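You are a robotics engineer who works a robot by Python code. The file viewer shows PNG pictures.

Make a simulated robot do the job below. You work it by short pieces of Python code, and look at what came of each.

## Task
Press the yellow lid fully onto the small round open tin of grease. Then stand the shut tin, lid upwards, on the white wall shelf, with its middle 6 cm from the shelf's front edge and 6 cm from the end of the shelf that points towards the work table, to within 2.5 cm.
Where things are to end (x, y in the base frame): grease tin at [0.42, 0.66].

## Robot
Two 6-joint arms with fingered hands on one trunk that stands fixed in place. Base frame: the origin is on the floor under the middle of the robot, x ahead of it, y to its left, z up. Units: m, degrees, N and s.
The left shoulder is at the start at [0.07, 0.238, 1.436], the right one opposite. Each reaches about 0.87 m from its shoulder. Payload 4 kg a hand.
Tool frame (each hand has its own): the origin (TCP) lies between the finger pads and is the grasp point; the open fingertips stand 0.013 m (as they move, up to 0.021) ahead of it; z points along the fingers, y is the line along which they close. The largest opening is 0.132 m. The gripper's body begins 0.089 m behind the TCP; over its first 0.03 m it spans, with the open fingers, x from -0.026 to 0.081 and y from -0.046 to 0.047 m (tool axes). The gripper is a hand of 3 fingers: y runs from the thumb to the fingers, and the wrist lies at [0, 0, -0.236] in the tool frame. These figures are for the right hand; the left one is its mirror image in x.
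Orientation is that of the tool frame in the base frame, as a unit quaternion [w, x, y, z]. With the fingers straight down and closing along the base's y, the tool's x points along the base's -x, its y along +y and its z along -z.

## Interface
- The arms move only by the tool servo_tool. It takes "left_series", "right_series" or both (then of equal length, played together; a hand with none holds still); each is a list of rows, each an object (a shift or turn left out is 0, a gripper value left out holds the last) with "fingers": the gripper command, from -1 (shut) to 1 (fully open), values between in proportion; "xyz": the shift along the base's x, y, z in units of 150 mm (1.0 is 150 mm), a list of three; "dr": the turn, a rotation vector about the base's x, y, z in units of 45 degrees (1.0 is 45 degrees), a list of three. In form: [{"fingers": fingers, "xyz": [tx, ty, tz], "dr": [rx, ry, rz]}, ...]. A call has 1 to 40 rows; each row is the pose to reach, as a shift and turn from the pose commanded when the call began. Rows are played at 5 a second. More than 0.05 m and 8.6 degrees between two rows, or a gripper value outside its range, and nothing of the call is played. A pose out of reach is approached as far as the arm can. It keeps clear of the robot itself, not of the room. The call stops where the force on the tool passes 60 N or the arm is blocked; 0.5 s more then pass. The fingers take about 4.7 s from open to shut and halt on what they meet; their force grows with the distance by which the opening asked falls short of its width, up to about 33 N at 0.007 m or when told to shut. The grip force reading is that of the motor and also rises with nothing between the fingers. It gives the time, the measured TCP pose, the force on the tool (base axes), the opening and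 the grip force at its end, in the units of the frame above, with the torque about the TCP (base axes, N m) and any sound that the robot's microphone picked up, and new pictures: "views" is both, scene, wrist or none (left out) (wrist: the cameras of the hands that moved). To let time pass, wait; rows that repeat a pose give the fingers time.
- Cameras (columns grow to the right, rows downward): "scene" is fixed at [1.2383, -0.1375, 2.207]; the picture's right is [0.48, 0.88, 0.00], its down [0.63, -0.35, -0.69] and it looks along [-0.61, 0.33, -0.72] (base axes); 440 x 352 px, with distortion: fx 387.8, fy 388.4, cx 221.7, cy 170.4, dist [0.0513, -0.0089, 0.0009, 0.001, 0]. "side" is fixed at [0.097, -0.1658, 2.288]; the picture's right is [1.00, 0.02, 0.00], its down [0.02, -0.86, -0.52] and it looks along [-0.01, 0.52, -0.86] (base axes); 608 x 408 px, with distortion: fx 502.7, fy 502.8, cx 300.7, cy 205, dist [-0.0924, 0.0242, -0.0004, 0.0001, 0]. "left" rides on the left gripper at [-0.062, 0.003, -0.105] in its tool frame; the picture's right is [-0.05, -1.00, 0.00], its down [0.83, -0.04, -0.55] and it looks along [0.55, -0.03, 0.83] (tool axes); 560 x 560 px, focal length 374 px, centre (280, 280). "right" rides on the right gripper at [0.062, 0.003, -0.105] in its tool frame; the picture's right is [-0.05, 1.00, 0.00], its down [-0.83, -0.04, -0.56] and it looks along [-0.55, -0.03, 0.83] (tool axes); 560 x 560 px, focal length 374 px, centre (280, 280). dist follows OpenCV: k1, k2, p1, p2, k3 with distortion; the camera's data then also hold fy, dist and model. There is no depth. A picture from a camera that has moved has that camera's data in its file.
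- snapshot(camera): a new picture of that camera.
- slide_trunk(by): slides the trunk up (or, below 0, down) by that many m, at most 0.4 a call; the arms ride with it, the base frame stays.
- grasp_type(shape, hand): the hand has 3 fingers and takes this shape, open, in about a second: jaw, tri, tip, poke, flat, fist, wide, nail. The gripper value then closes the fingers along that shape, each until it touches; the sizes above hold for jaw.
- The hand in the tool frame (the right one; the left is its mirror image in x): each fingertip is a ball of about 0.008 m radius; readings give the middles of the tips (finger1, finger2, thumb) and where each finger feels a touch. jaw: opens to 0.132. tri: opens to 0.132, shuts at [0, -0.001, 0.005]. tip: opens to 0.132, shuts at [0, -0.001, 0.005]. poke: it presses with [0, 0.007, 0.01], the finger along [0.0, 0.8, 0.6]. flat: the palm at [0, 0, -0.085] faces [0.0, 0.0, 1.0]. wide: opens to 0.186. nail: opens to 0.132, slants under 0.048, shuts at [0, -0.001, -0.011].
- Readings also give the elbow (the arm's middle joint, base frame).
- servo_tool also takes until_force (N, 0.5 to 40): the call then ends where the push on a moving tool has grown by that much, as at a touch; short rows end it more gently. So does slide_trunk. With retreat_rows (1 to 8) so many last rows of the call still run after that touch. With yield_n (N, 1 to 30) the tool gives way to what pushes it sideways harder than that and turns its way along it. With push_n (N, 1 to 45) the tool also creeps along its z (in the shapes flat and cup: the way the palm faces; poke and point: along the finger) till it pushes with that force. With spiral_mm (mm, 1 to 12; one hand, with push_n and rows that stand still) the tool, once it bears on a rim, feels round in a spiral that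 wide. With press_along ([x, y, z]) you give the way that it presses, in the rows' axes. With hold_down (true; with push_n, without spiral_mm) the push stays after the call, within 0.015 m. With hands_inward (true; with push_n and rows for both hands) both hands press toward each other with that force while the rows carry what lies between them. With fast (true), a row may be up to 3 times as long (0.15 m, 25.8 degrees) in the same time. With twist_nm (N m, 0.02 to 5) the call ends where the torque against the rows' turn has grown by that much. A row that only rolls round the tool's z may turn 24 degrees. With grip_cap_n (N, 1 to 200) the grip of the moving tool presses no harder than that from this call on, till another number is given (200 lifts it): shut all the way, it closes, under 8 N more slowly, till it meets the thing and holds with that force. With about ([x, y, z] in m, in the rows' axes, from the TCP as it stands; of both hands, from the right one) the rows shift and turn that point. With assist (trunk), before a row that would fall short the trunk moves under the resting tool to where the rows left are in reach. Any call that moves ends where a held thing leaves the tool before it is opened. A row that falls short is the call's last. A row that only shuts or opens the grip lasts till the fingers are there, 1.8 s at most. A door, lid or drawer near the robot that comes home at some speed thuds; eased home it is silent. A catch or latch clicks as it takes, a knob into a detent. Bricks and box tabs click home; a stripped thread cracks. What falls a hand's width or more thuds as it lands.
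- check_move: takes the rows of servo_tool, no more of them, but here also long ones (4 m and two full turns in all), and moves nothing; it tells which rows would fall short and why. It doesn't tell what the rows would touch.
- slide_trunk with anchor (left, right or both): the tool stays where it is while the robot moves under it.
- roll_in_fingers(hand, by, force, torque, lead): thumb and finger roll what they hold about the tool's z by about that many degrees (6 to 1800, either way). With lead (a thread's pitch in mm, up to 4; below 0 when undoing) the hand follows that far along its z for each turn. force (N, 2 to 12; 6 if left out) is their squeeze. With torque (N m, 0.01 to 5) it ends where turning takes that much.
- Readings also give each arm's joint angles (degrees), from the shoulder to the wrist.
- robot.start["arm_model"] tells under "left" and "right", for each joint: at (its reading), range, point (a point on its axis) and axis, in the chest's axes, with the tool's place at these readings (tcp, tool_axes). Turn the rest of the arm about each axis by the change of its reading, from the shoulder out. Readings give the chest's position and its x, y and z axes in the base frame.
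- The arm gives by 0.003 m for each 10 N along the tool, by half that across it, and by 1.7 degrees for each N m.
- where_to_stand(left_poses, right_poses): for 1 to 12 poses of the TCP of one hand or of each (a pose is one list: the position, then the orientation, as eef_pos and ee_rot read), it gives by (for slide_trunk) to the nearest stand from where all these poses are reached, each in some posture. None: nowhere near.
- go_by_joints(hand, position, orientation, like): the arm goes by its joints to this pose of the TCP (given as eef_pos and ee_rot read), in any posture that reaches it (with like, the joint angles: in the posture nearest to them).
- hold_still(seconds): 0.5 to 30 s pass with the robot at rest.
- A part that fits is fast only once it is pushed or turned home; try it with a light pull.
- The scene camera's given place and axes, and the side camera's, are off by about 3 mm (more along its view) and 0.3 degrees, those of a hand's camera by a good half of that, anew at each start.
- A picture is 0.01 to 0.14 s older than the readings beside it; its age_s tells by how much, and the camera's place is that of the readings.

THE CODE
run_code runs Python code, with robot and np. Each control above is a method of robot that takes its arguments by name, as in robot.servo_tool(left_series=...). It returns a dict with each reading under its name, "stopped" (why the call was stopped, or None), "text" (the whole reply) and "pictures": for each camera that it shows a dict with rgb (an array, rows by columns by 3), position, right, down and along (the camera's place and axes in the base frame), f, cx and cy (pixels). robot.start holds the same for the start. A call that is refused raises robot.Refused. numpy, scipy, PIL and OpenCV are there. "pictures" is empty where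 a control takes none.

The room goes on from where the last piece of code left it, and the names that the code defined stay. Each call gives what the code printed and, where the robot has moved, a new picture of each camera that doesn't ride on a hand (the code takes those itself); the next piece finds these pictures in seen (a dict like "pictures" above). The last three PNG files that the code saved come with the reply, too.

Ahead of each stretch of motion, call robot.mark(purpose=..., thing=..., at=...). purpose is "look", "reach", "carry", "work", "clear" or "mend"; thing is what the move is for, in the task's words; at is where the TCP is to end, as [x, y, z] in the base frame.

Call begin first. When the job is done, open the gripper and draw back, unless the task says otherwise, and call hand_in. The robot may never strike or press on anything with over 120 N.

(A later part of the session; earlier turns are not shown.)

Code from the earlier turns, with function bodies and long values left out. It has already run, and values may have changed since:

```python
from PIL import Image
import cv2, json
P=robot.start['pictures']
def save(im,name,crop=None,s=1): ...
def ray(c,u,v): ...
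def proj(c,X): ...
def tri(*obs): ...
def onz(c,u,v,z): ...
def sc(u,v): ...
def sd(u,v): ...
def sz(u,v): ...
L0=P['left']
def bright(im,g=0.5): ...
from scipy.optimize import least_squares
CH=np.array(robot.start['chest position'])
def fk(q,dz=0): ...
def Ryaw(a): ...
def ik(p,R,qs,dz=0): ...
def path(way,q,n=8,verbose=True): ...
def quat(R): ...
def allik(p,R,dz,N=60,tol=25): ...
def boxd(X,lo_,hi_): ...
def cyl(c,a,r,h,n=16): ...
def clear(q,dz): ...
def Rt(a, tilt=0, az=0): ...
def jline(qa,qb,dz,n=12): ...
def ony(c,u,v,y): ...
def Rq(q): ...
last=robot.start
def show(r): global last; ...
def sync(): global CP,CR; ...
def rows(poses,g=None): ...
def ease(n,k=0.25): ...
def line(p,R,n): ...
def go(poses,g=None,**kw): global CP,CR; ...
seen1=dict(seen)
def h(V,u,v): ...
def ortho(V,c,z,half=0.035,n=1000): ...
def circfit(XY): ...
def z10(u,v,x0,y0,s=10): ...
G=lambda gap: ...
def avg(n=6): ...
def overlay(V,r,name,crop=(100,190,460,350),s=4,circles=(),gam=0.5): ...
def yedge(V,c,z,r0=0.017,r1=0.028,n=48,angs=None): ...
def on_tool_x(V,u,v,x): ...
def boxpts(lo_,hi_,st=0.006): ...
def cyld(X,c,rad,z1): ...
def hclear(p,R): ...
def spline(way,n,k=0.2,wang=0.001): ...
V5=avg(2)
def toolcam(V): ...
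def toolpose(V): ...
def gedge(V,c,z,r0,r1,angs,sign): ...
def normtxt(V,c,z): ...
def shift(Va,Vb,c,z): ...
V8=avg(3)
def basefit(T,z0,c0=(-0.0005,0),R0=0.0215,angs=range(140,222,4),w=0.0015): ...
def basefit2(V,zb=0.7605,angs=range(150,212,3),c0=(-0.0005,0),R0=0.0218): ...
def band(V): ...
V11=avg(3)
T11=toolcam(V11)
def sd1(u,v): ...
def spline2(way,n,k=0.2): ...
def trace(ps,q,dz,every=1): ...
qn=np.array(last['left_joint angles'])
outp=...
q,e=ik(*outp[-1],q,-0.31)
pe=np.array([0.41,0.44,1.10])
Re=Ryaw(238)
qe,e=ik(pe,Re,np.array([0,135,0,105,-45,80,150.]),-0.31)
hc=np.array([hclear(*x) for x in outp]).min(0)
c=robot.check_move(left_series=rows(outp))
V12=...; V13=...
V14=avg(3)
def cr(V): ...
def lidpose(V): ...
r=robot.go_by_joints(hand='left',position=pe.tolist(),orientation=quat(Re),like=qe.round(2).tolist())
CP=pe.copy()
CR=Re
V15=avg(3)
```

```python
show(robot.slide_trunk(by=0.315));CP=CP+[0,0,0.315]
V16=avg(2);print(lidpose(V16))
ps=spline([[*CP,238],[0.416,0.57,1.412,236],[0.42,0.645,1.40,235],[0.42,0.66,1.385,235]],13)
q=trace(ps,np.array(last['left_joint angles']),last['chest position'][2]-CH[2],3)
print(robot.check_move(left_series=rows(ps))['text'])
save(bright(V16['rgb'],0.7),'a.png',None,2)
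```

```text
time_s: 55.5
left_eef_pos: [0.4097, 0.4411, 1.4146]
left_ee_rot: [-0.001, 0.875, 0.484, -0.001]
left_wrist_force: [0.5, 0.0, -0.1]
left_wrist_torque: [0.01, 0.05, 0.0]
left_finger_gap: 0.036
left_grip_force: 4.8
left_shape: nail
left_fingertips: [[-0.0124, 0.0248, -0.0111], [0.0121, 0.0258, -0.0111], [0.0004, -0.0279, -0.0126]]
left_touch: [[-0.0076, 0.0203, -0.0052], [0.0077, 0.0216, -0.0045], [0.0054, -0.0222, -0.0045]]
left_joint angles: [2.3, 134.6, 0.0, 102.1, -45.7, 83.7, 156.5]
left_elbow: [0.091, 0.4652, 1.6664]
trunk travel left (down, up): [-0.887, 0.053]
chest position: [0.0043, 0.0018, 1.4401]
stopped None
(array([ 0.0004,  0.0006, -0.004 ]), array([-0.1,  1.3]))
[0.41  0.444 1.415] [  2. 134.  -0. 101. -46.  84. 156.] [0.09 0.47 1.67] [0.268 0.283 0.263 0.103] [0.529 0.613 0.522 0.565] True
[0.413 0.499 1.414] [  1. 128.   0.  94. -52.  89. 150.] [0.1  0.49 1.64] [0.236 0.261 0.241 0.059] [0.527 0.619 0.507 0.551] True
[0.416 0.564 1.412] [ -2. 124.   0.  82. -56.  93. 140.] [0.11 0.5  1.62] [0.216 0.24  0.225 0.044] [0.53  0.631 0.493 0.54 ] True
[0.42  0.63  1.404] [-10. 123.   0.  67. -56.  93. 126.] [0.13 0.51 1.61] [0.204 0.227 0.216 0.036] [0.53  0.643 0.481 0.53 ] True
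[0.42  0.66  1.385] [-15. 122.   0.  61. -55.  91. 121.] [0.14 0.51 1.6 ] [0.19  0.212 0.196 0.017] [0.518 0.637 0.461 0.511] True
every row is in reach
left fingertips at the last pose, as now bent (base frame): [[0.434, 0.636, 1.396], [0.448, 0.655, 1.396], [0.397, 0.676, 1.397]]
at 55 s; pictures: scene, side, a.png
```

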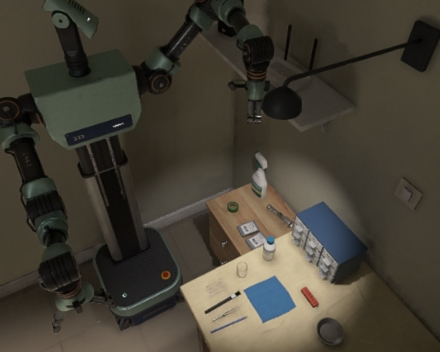

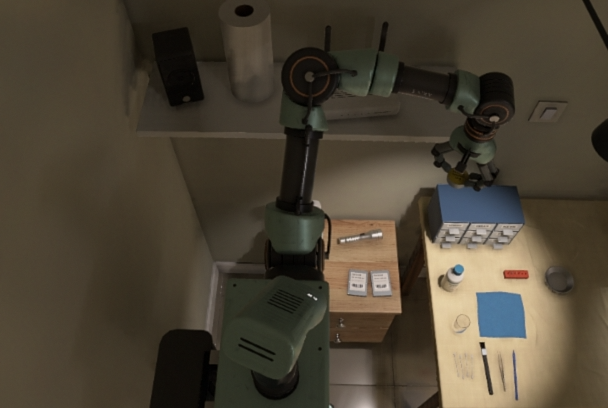

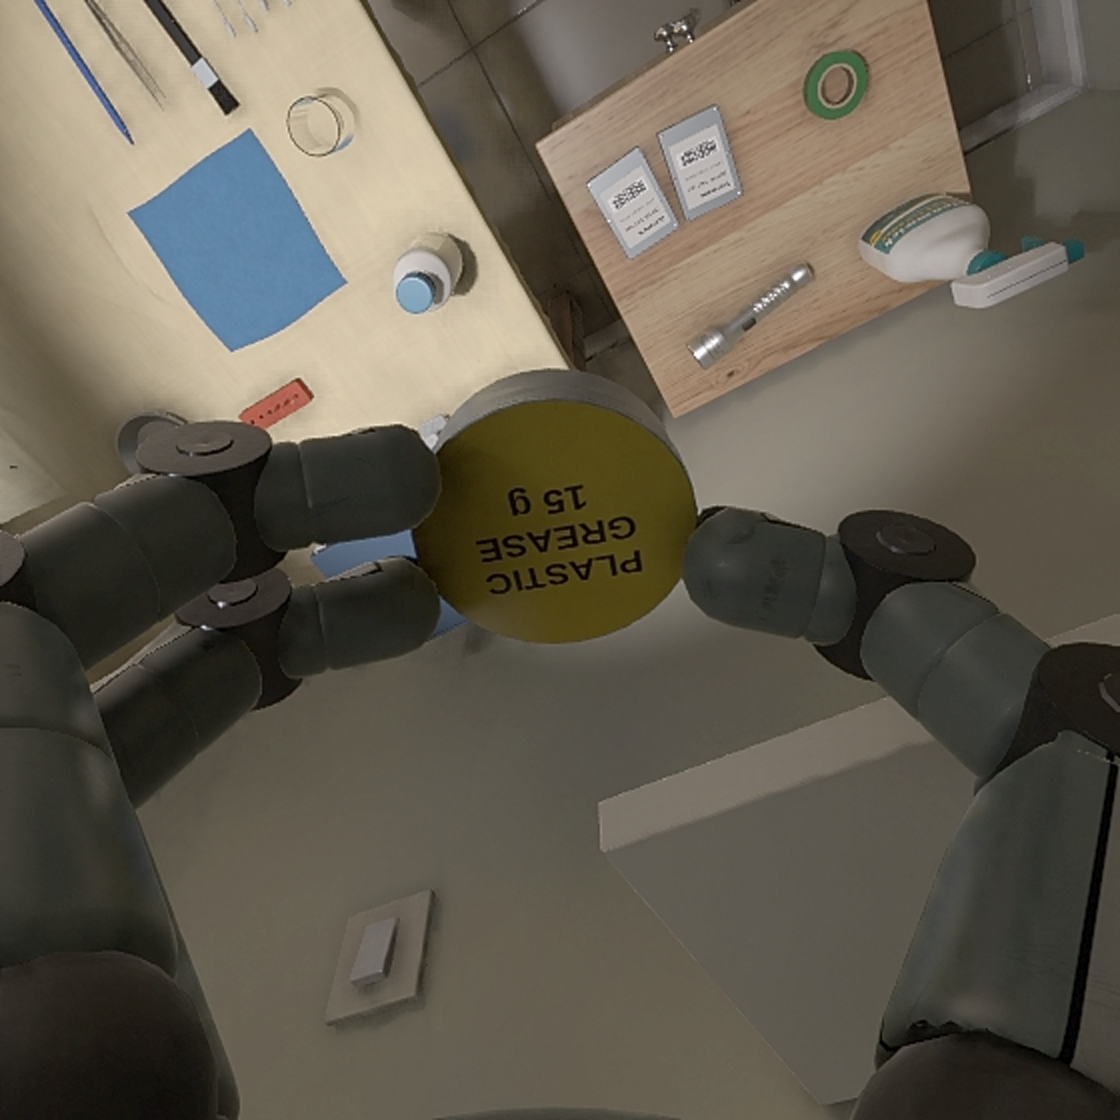

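```python
Xs,_=tri(h(V16,602,851),(seen1['side'],*z10(730,778,380,40,8)));Xc,_=tri(h(V16,602,851),(seen1['scene'],*z10(312,668,270,60,10)));print(Xs,Xc)
for z in (1.35,1.355,1.36,1.365): print(z,onz(*h(V16,602,851),z).round(4),onz(*h(V16,930,738),z).round(4),onz(*h(V16,826,1105),z).round(4),onz(L0,262/2,5/2,z).round(4))
zs_=(Xs[2]+Xc[2])/2
if zs_<1.37:
    ps=spline([[*CP,238],[0.416,0.57,1.414,236],[0.42,0.645,1.403,235],[0.42,0.66,zs_+0.03,235]],13)
    r=go(ps,-1);V17=avg(2);print(lidpose(V17))
    save(bright(V17['rgb'],0.6),'a.png',None,2)
```

```text
[0.4838 0.5996 1.3559] [0.4746 0.5852 1.3651]
1.35 [0.4844 0.6081 1.35  ] [0.3636 0.6072 1.35  ] [0.4812 0.8619 1.35  ] [0.4667 0.5972 1.35  ]
1.355 [0.4814 0.6016 1.355 ] [0.3641 0.6008 1.355 ] [0.4783 0.848  1.355 ] [0.4665 0.5956 1.355 ]
1.36 [0.4783 0.5952 1.36  ] [0.3646 0.5944 1.36  ] [0.4753 0.8341 1.36  ] [0.4663 0.594  1.36  ]
1.365 [0.4752 0.5888 1.365 ] [0.3651 0.588  1.365 ] [0.4723 0.8202 1.365 ] [0.4662 0.5924 1.365 ]
time_s: 59.3
left_eef_pos: [0.4198, 0.6593, 1.3908]
left_ee_rot: [-0.002, 0.887, 0.462, -0.002]
left_wrist_force: [-0.4, 0.6, -0.1]
left_wrist_torque: [0.04, 0.0, 0.01]
left_finger_gap: 0.036
left_grip_force: 4.9
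left_shape: nail
left_fingertips: [[-0.0124, 0.0248, -0.0111], [0.0121, 0.0258, -0.0111], [0.0004, -0.0279, -0.0126]]
left_touch: [[-0.0081, 0.0206, -0.0043], [0.0076, 0.0226, -0.0046], [0.0041, -0.0224, -0.0043]]
left_joint angles: [-13.1, 122.0, 0.0, 62.1, -55.9, 92.4, 121.5]
left_elbow: [0.1372, 0.5104, 1.5982]
left joints allow a turn about the tool's z of: [290.0, -50.0]
trunk travel left (down, up): [-0.887, 0.053]
chest position: [0.0043, 0.0023, 1.4402]
stopped None
(array([ 0.0003,  0.0008, -0.0045]), array([-0.7,  1.3]))
at 59 s; pictures: scene, side, a.png
```

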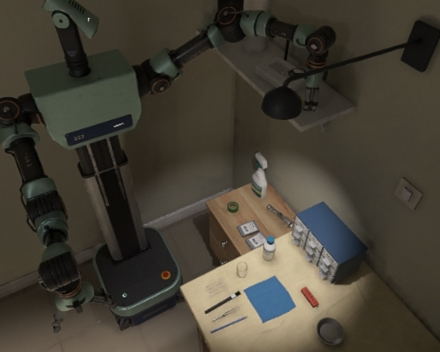

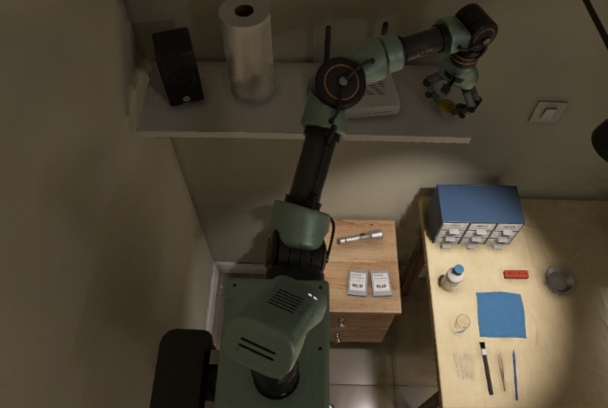

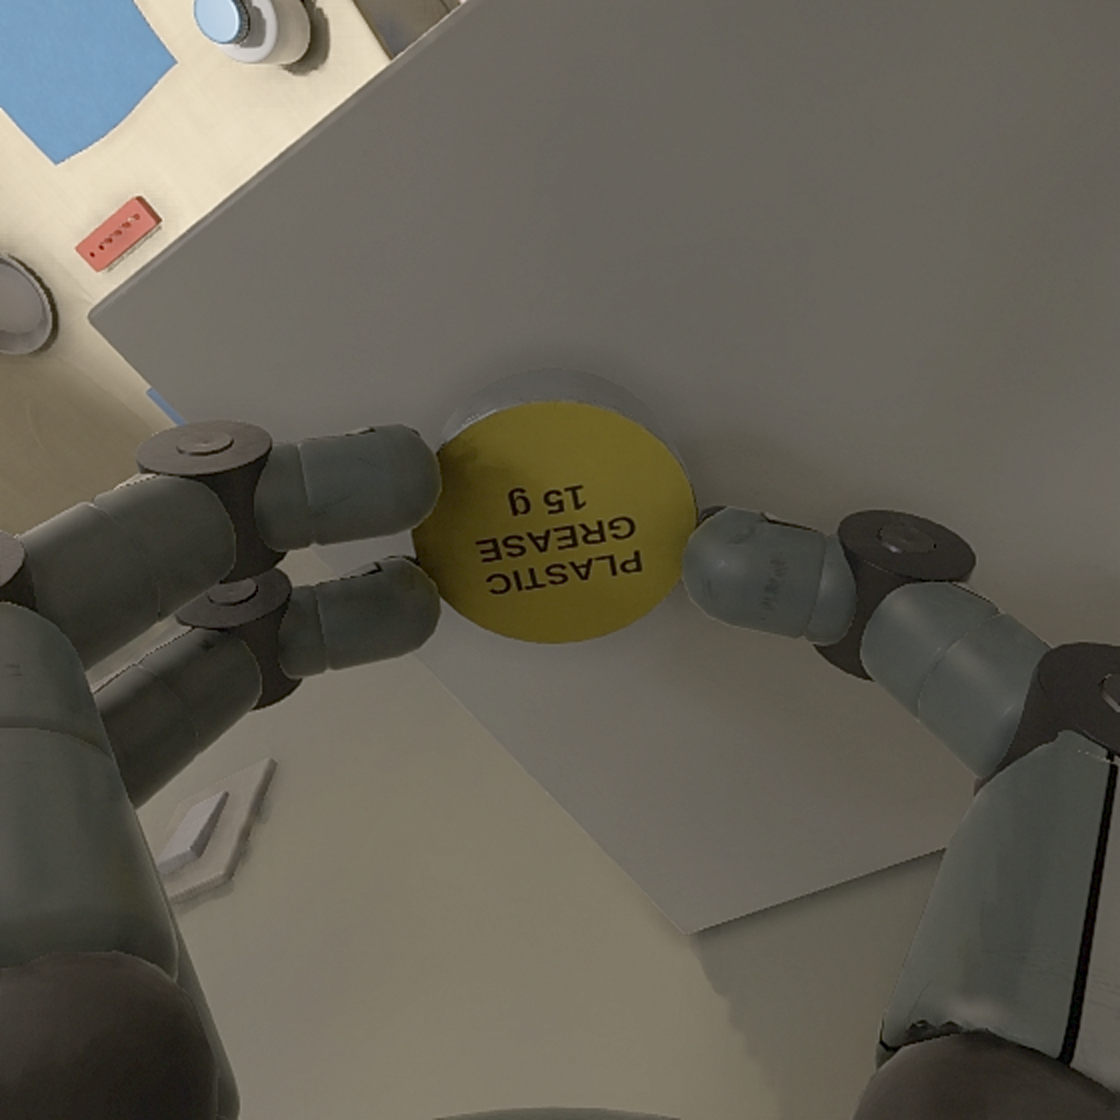

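```python
Xk,e=tri(h(V16,602,851),h(V17,89,319));print(Xk,e,tri(h(V16,826,1105),h(V17,689,934)))
zs=list(np.arange(CP[2]-0.004,Xk[2]+0.014,-0.004))+list(np.arange(Xk[2]+0.013,Xk[2]+0.001,-0.0015))
r=go([(np.array([0.42,0.66,z]),CR) for z in zs],-1,until_force=2.5)
V18=avg(2);print(lidpose(V18),toolpose(V18)[0])
save(bright(V18['rgb'],0.6),'a.png',None,2)
```

```text
[0.4788 0.5963 1.3592] [0.0, 0.0] (array([0.4732, 0.8227, 1.3644]), [0.0005, 0.0005])
time_s: 61.5
left_eef_pos: [0.4211, 0.6601, 1.3709]
left_ee_rot: [-0.002, 0.887, 0.462, -0.002]
left_wrist_force: [-1.2, -0.7, -0.1]
left_wrist_torque: [-0.01, 0.01, -0.02]
left_finger_gap: 0.0366
left_grip_force: 5.2
left_shape: nail
left_fingertips: [[-0.0117, 0.0266, -0.0111], [0.0119, 0.0271, -0.011], [-0.0004, -0.0269, -0.0116]]
left_touch: [[-0.0085, 0.0217, -0.0052], [0.0083, 0.0217, -0.0039], [0.0038, -0.0216, -0.0044]]
left_joint angles: [-12.8, 120.0, 0.0, 64.1, -57.8, 90.8, 122.8]
left_elbow: [0.1365, 0.5159, 1.5911]
left joints allow a turn about the tool's z of: [290.0, -50.0]
trunk travel left (down, up): [-0.886, 0.054]
chest position: [0.0041, 0.002, 1.4402]
stopped in row 8 (left hand): the force on the tool changed by as much as was asked; the commanded pose now lies on the row's line, as far along as the tool got
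stopped stopped in row 8 (left hand): the force on the tool changed by as much as was asked; the commanded pose now lies on the row's line, as far along as the tool got
(array([ 0.0005,  0.0009, -0.0044]), array([0.6, 0.7])) [0.42047713 0.66044661 1.37186705]
at 61 s; pictures: scene, side, a.png
```

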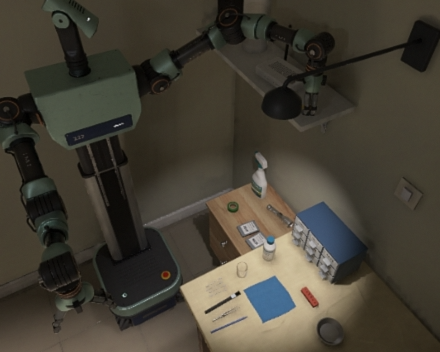

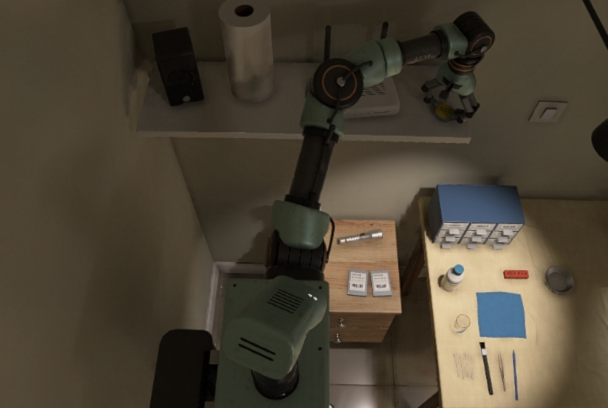

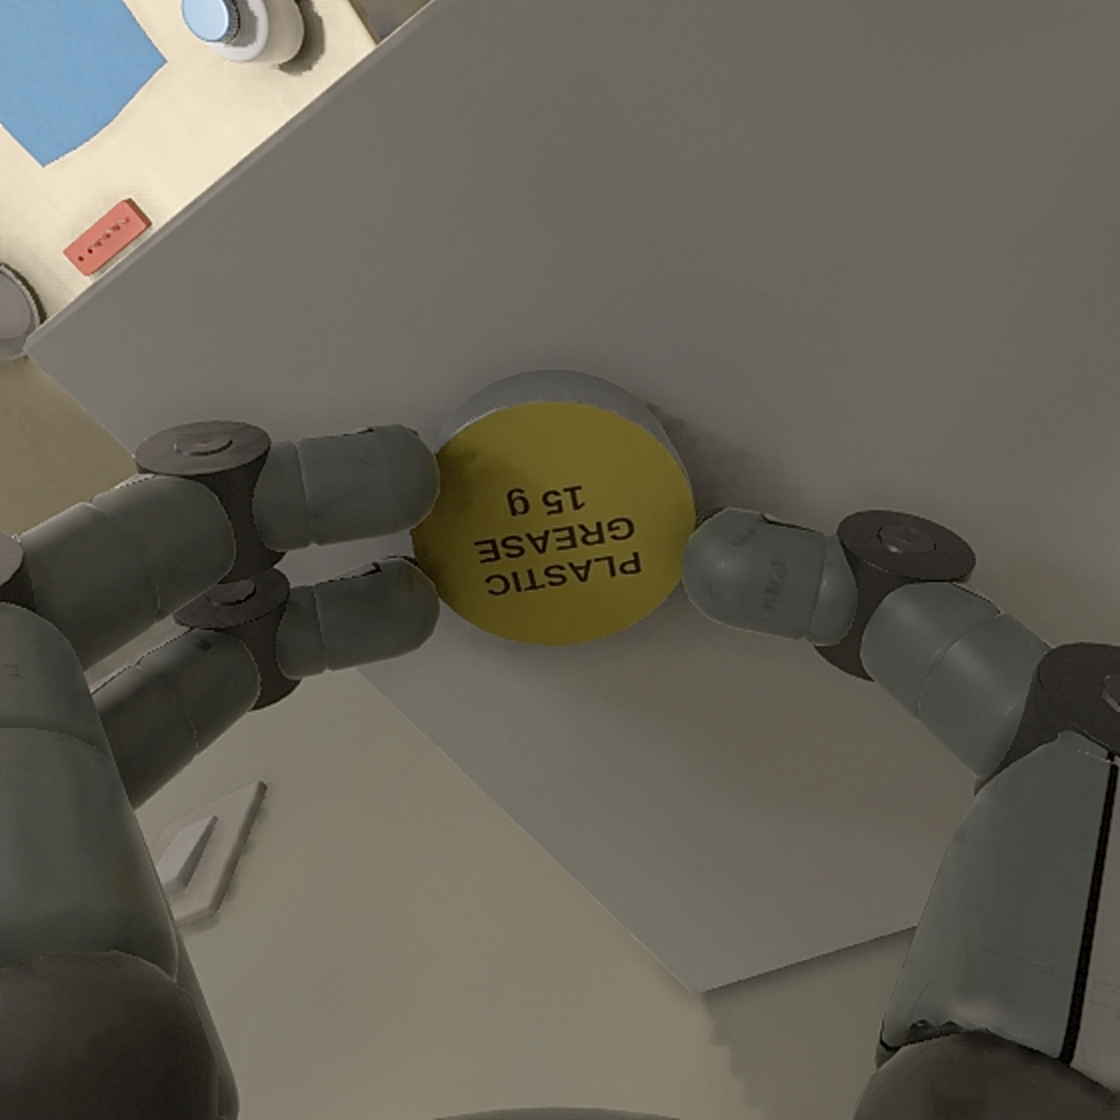

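```python
robot.mark(purpose='clear',thing='shut tin of grease',at=[0.40,0.55,1.47])
r=go([(CP,CR)]*2,G(0.049))
if r['left_finger_gap']>0.045:
    ps=spline([[*CP,235],[CP[0],CP[1],CP[2]+0.035,235],[0.414,0.625,1.445,235],[0.40,0.55,1.47,235]],16)
    g=[G(0.049) if p_[2]<CP[2]+0.018 else 1 for p_,_ in ps]
    r=go(ps,g,grip_cap_n=200)
V19=avg(4)
save(bright(V19['rgb'],0.6),'a.png',None,2)
uv=proj(V19,[0.42,0.66,1.368])[0].astype(int);save(bright(V19['rgb'],0.55),'b.png',(uv[0]-60,uv[1]-50,uv[0]+60,uv[1]+50),9)
E=yedge(V19,(0.421,0.660),1.376);c,r_,res=circfit(E);print(c,r_,res.std(),'from corner',c-Xk[:2])
```

```text
time_s: 62.6
left_eef_pos: [0.4211, 0.6602, 1.3704]
left_ee_rot: [-0.002, 0.887, 0.462, -0.002]
left_wrist_force: [-0.3, -0.1, 0.4]
left_mean force: [-0.06, -0.16, 0.45]
left_wrist_torque: [-0.05, 0.0, 0.03]
left_finger_gap: 0.0496
left_grip_force: 0.1
left_shape: nail
left_fingertips: [[-0.0132, 0.0317, -0.0094], [0.0122, 0.0314, -0.0098], [-0.0007, -0.0329, -0.0111]]
left_joint angles: [-12.8, 119.9, 0.0, 64.2, -57.9, 90.8, 122.8]
left_elbow: [0.1365, 0.5159, 1.5911]
left joints allow a turn about the tool's z of: [290.0, -50.0]
trunk travel left (down, up): [-0.886, 0.054]
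chest position: [0.0042, 0.0023, 1.4402]
stopped None
time_s: 66.1
left_eef_pos: [0.3986, 0.5503, 1.47]
left_ee_rot: [0.001, 0.887, 0.461, 0.0]
left_wrist_force: [0.4, 0.2, 0.6]
left_wrist_torque: [-0.02, 0.01, 0.01]
left_finger_gap: 0.1313
left_grip_force: 0.0
left_shape: nail
left_fingertips: [[-0.0124, 0.0747, 0.0058], [0.0118, 0.0748, 0.0052], [-0.0008, -0.0746, 0.004]]
left_joint angles: [2.8, 129.1, 0.0, 80.8, -51.4, 98.4, 137.8]
left_elbow: [0.0918, 0.4861, 1.6436]
left joints allow a turn about the tool's z of: [310.0, -30.0]
trunk travel left (down, up): [-0.886, 0.054]
chest position: [0.0041, 0.0021, 1.4402]
stopped None
[0.42186423 0.65951409] 0.022445435909317333 0.0002229476426232584 from corner [-0.05693577  0.06321409]
at 66 s; pictures: scene, side, a.png, b.png
```

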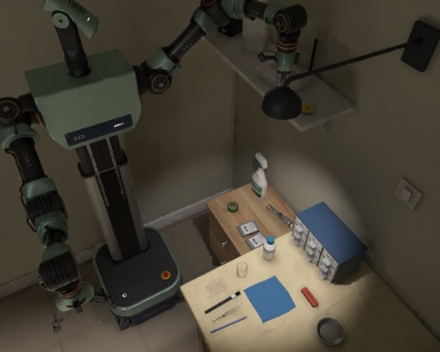

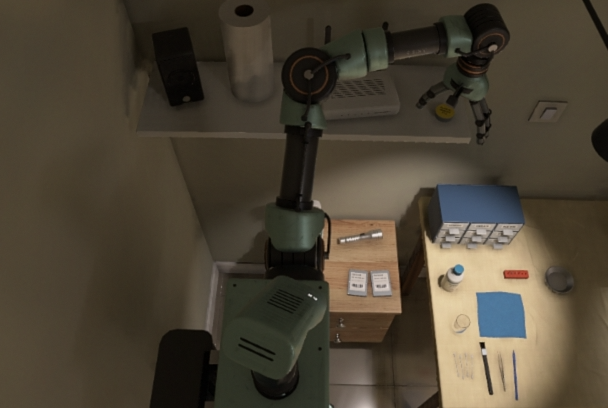

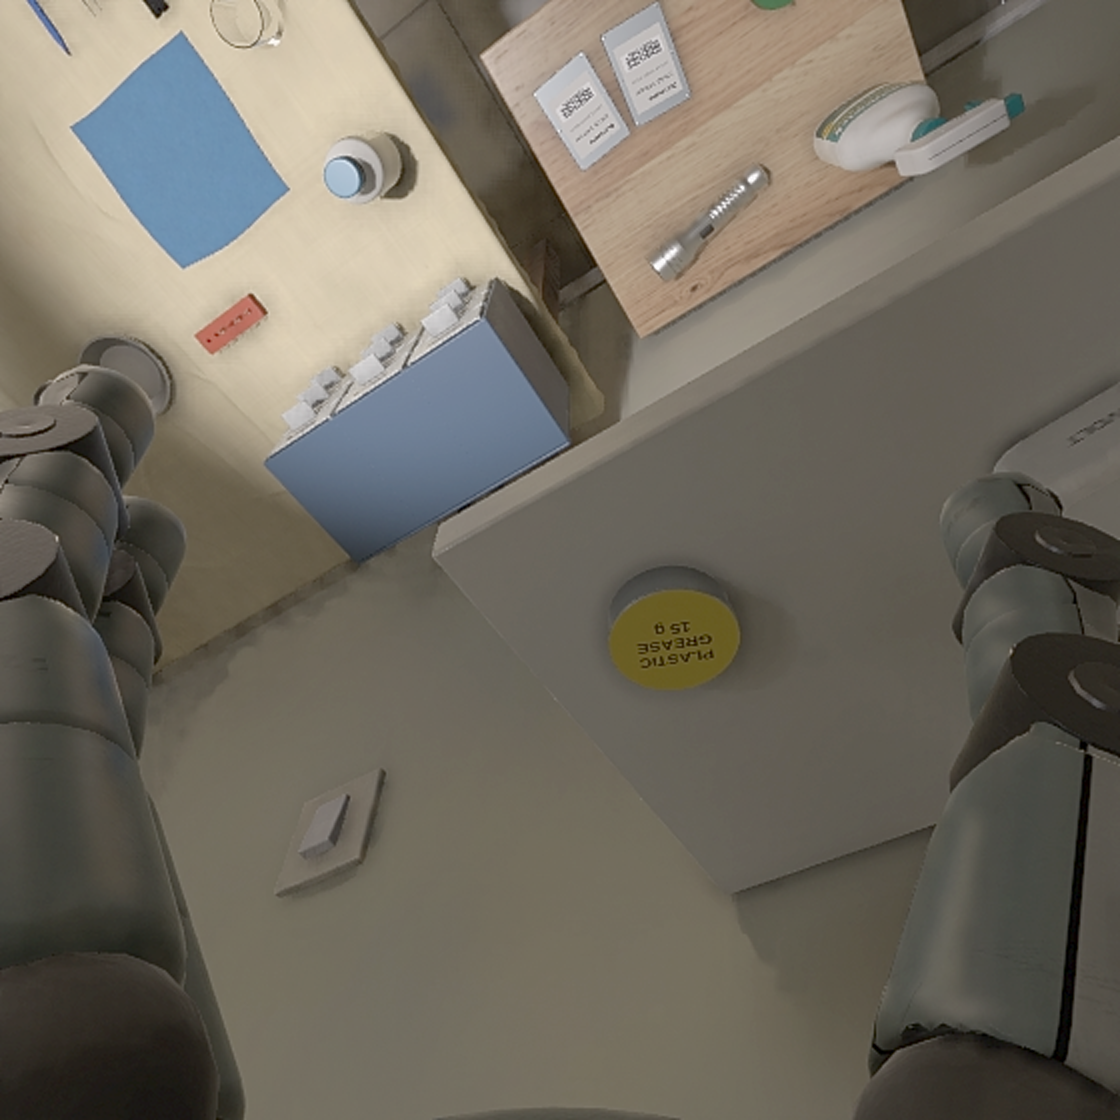

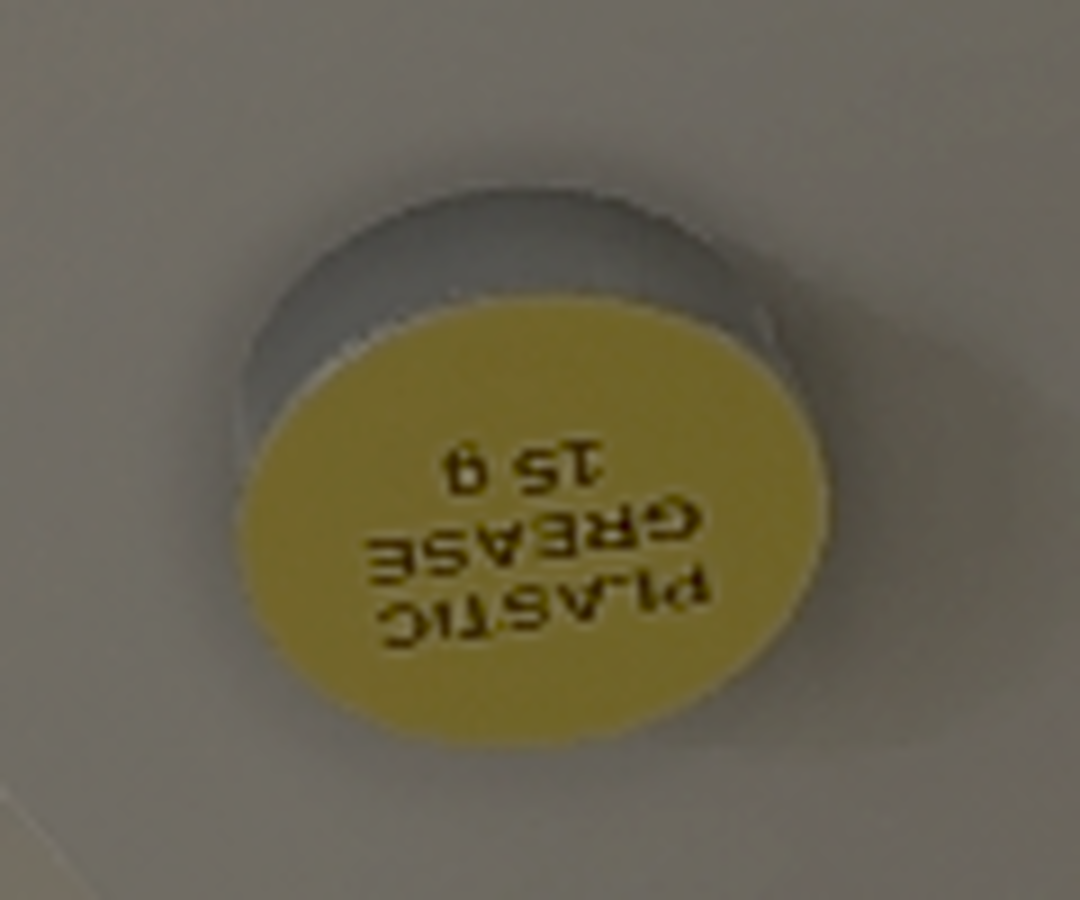

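```python
bp=[z10(u,v,uv[0]-60,uv[1]-50,9) for u,v in [(280,290),(380,217),(520,186),(630,203),(715,250)]]
for z in (1.359,1.360,1.361,1.362):
    print(round(1.376-z,4),np.array([np.linalg.norm(onz(V19,u,v,z)[:2]-c) for u,v in bp]).round(4))
print('bottle cap',onz(*h(V19,343,177),0.89).round(3),'glass',onz(*h(V16,314,126),0.812).round(3))
Image.fromarray(np.vstack([cv2.resize(bright(x['side']['rgb'],0.65),None,fx=1.8,fy=1.8) for x in (P,seen)])).save('a.png')
```

```text
0.017 [0.0219 0.0213 0.0209 0.0209 0.0212]
0.016 [0.0223 0.0219 0.0216 0.0214 0.0215]
0.015 [0.0228 0.0226 0.0222 0.022  0.0218]
0.014 [0.0233 0.0232 0.0229 0.0225 0.0222]
bottle cap [0.561 0.467 0.89 ] glass [0.577 0.328 0.812]
at 66 s; pictures: a.png
```

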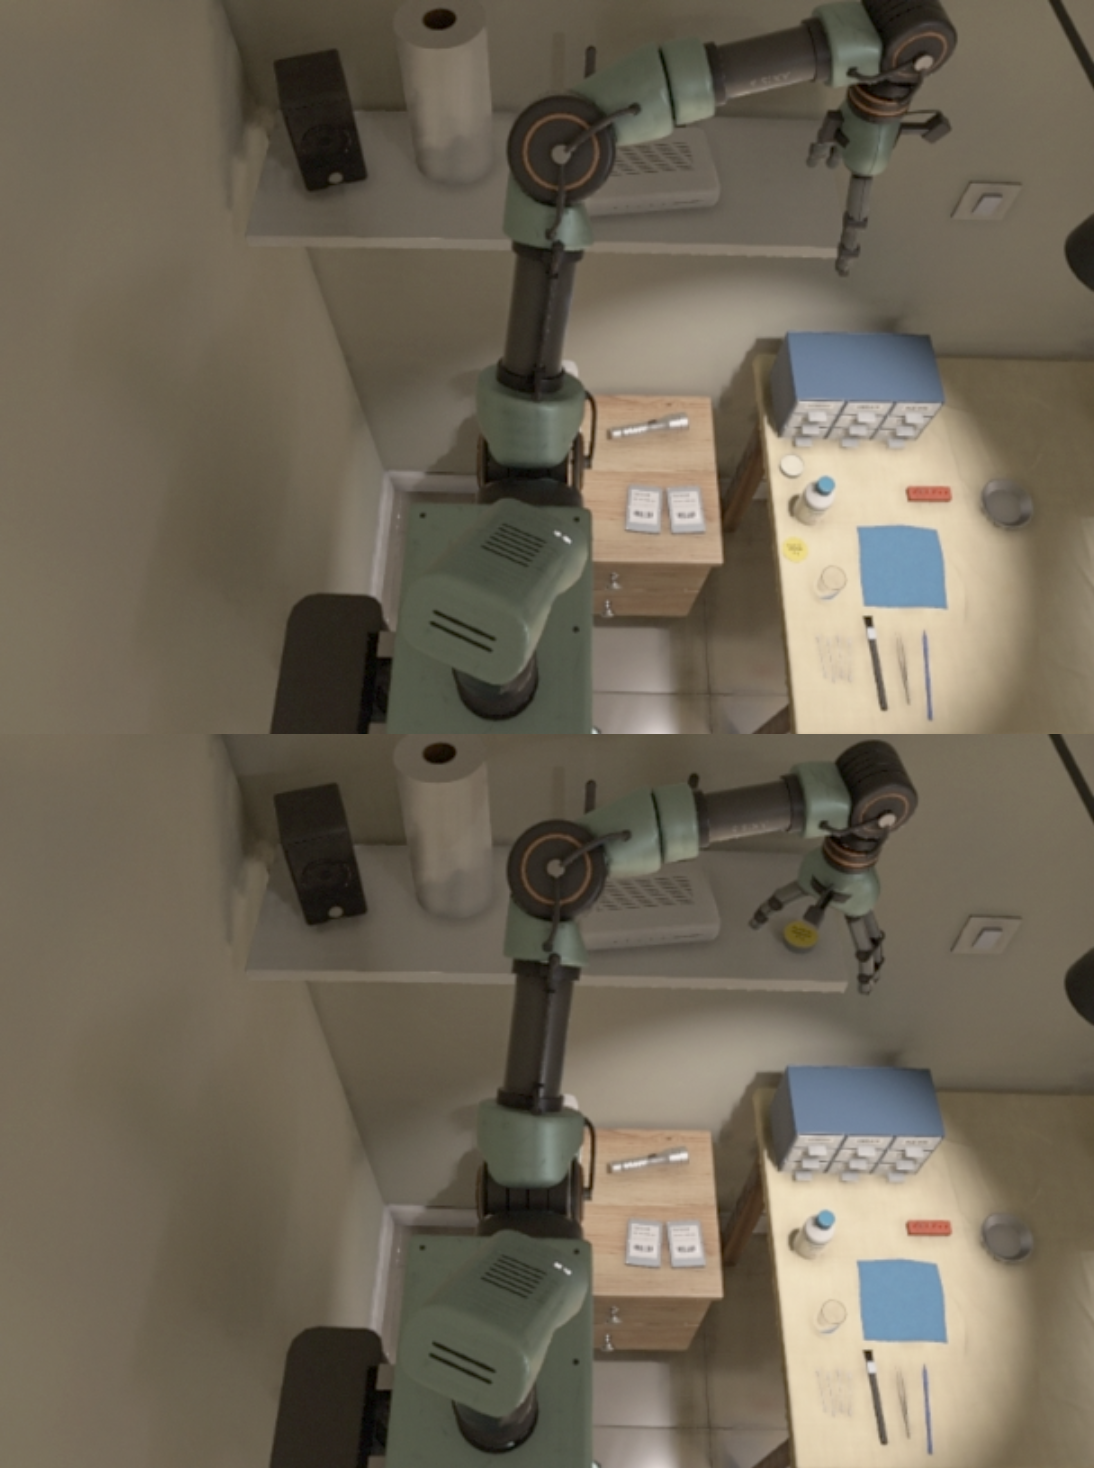

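Request:
hand_in()

```text
Handed in.
```

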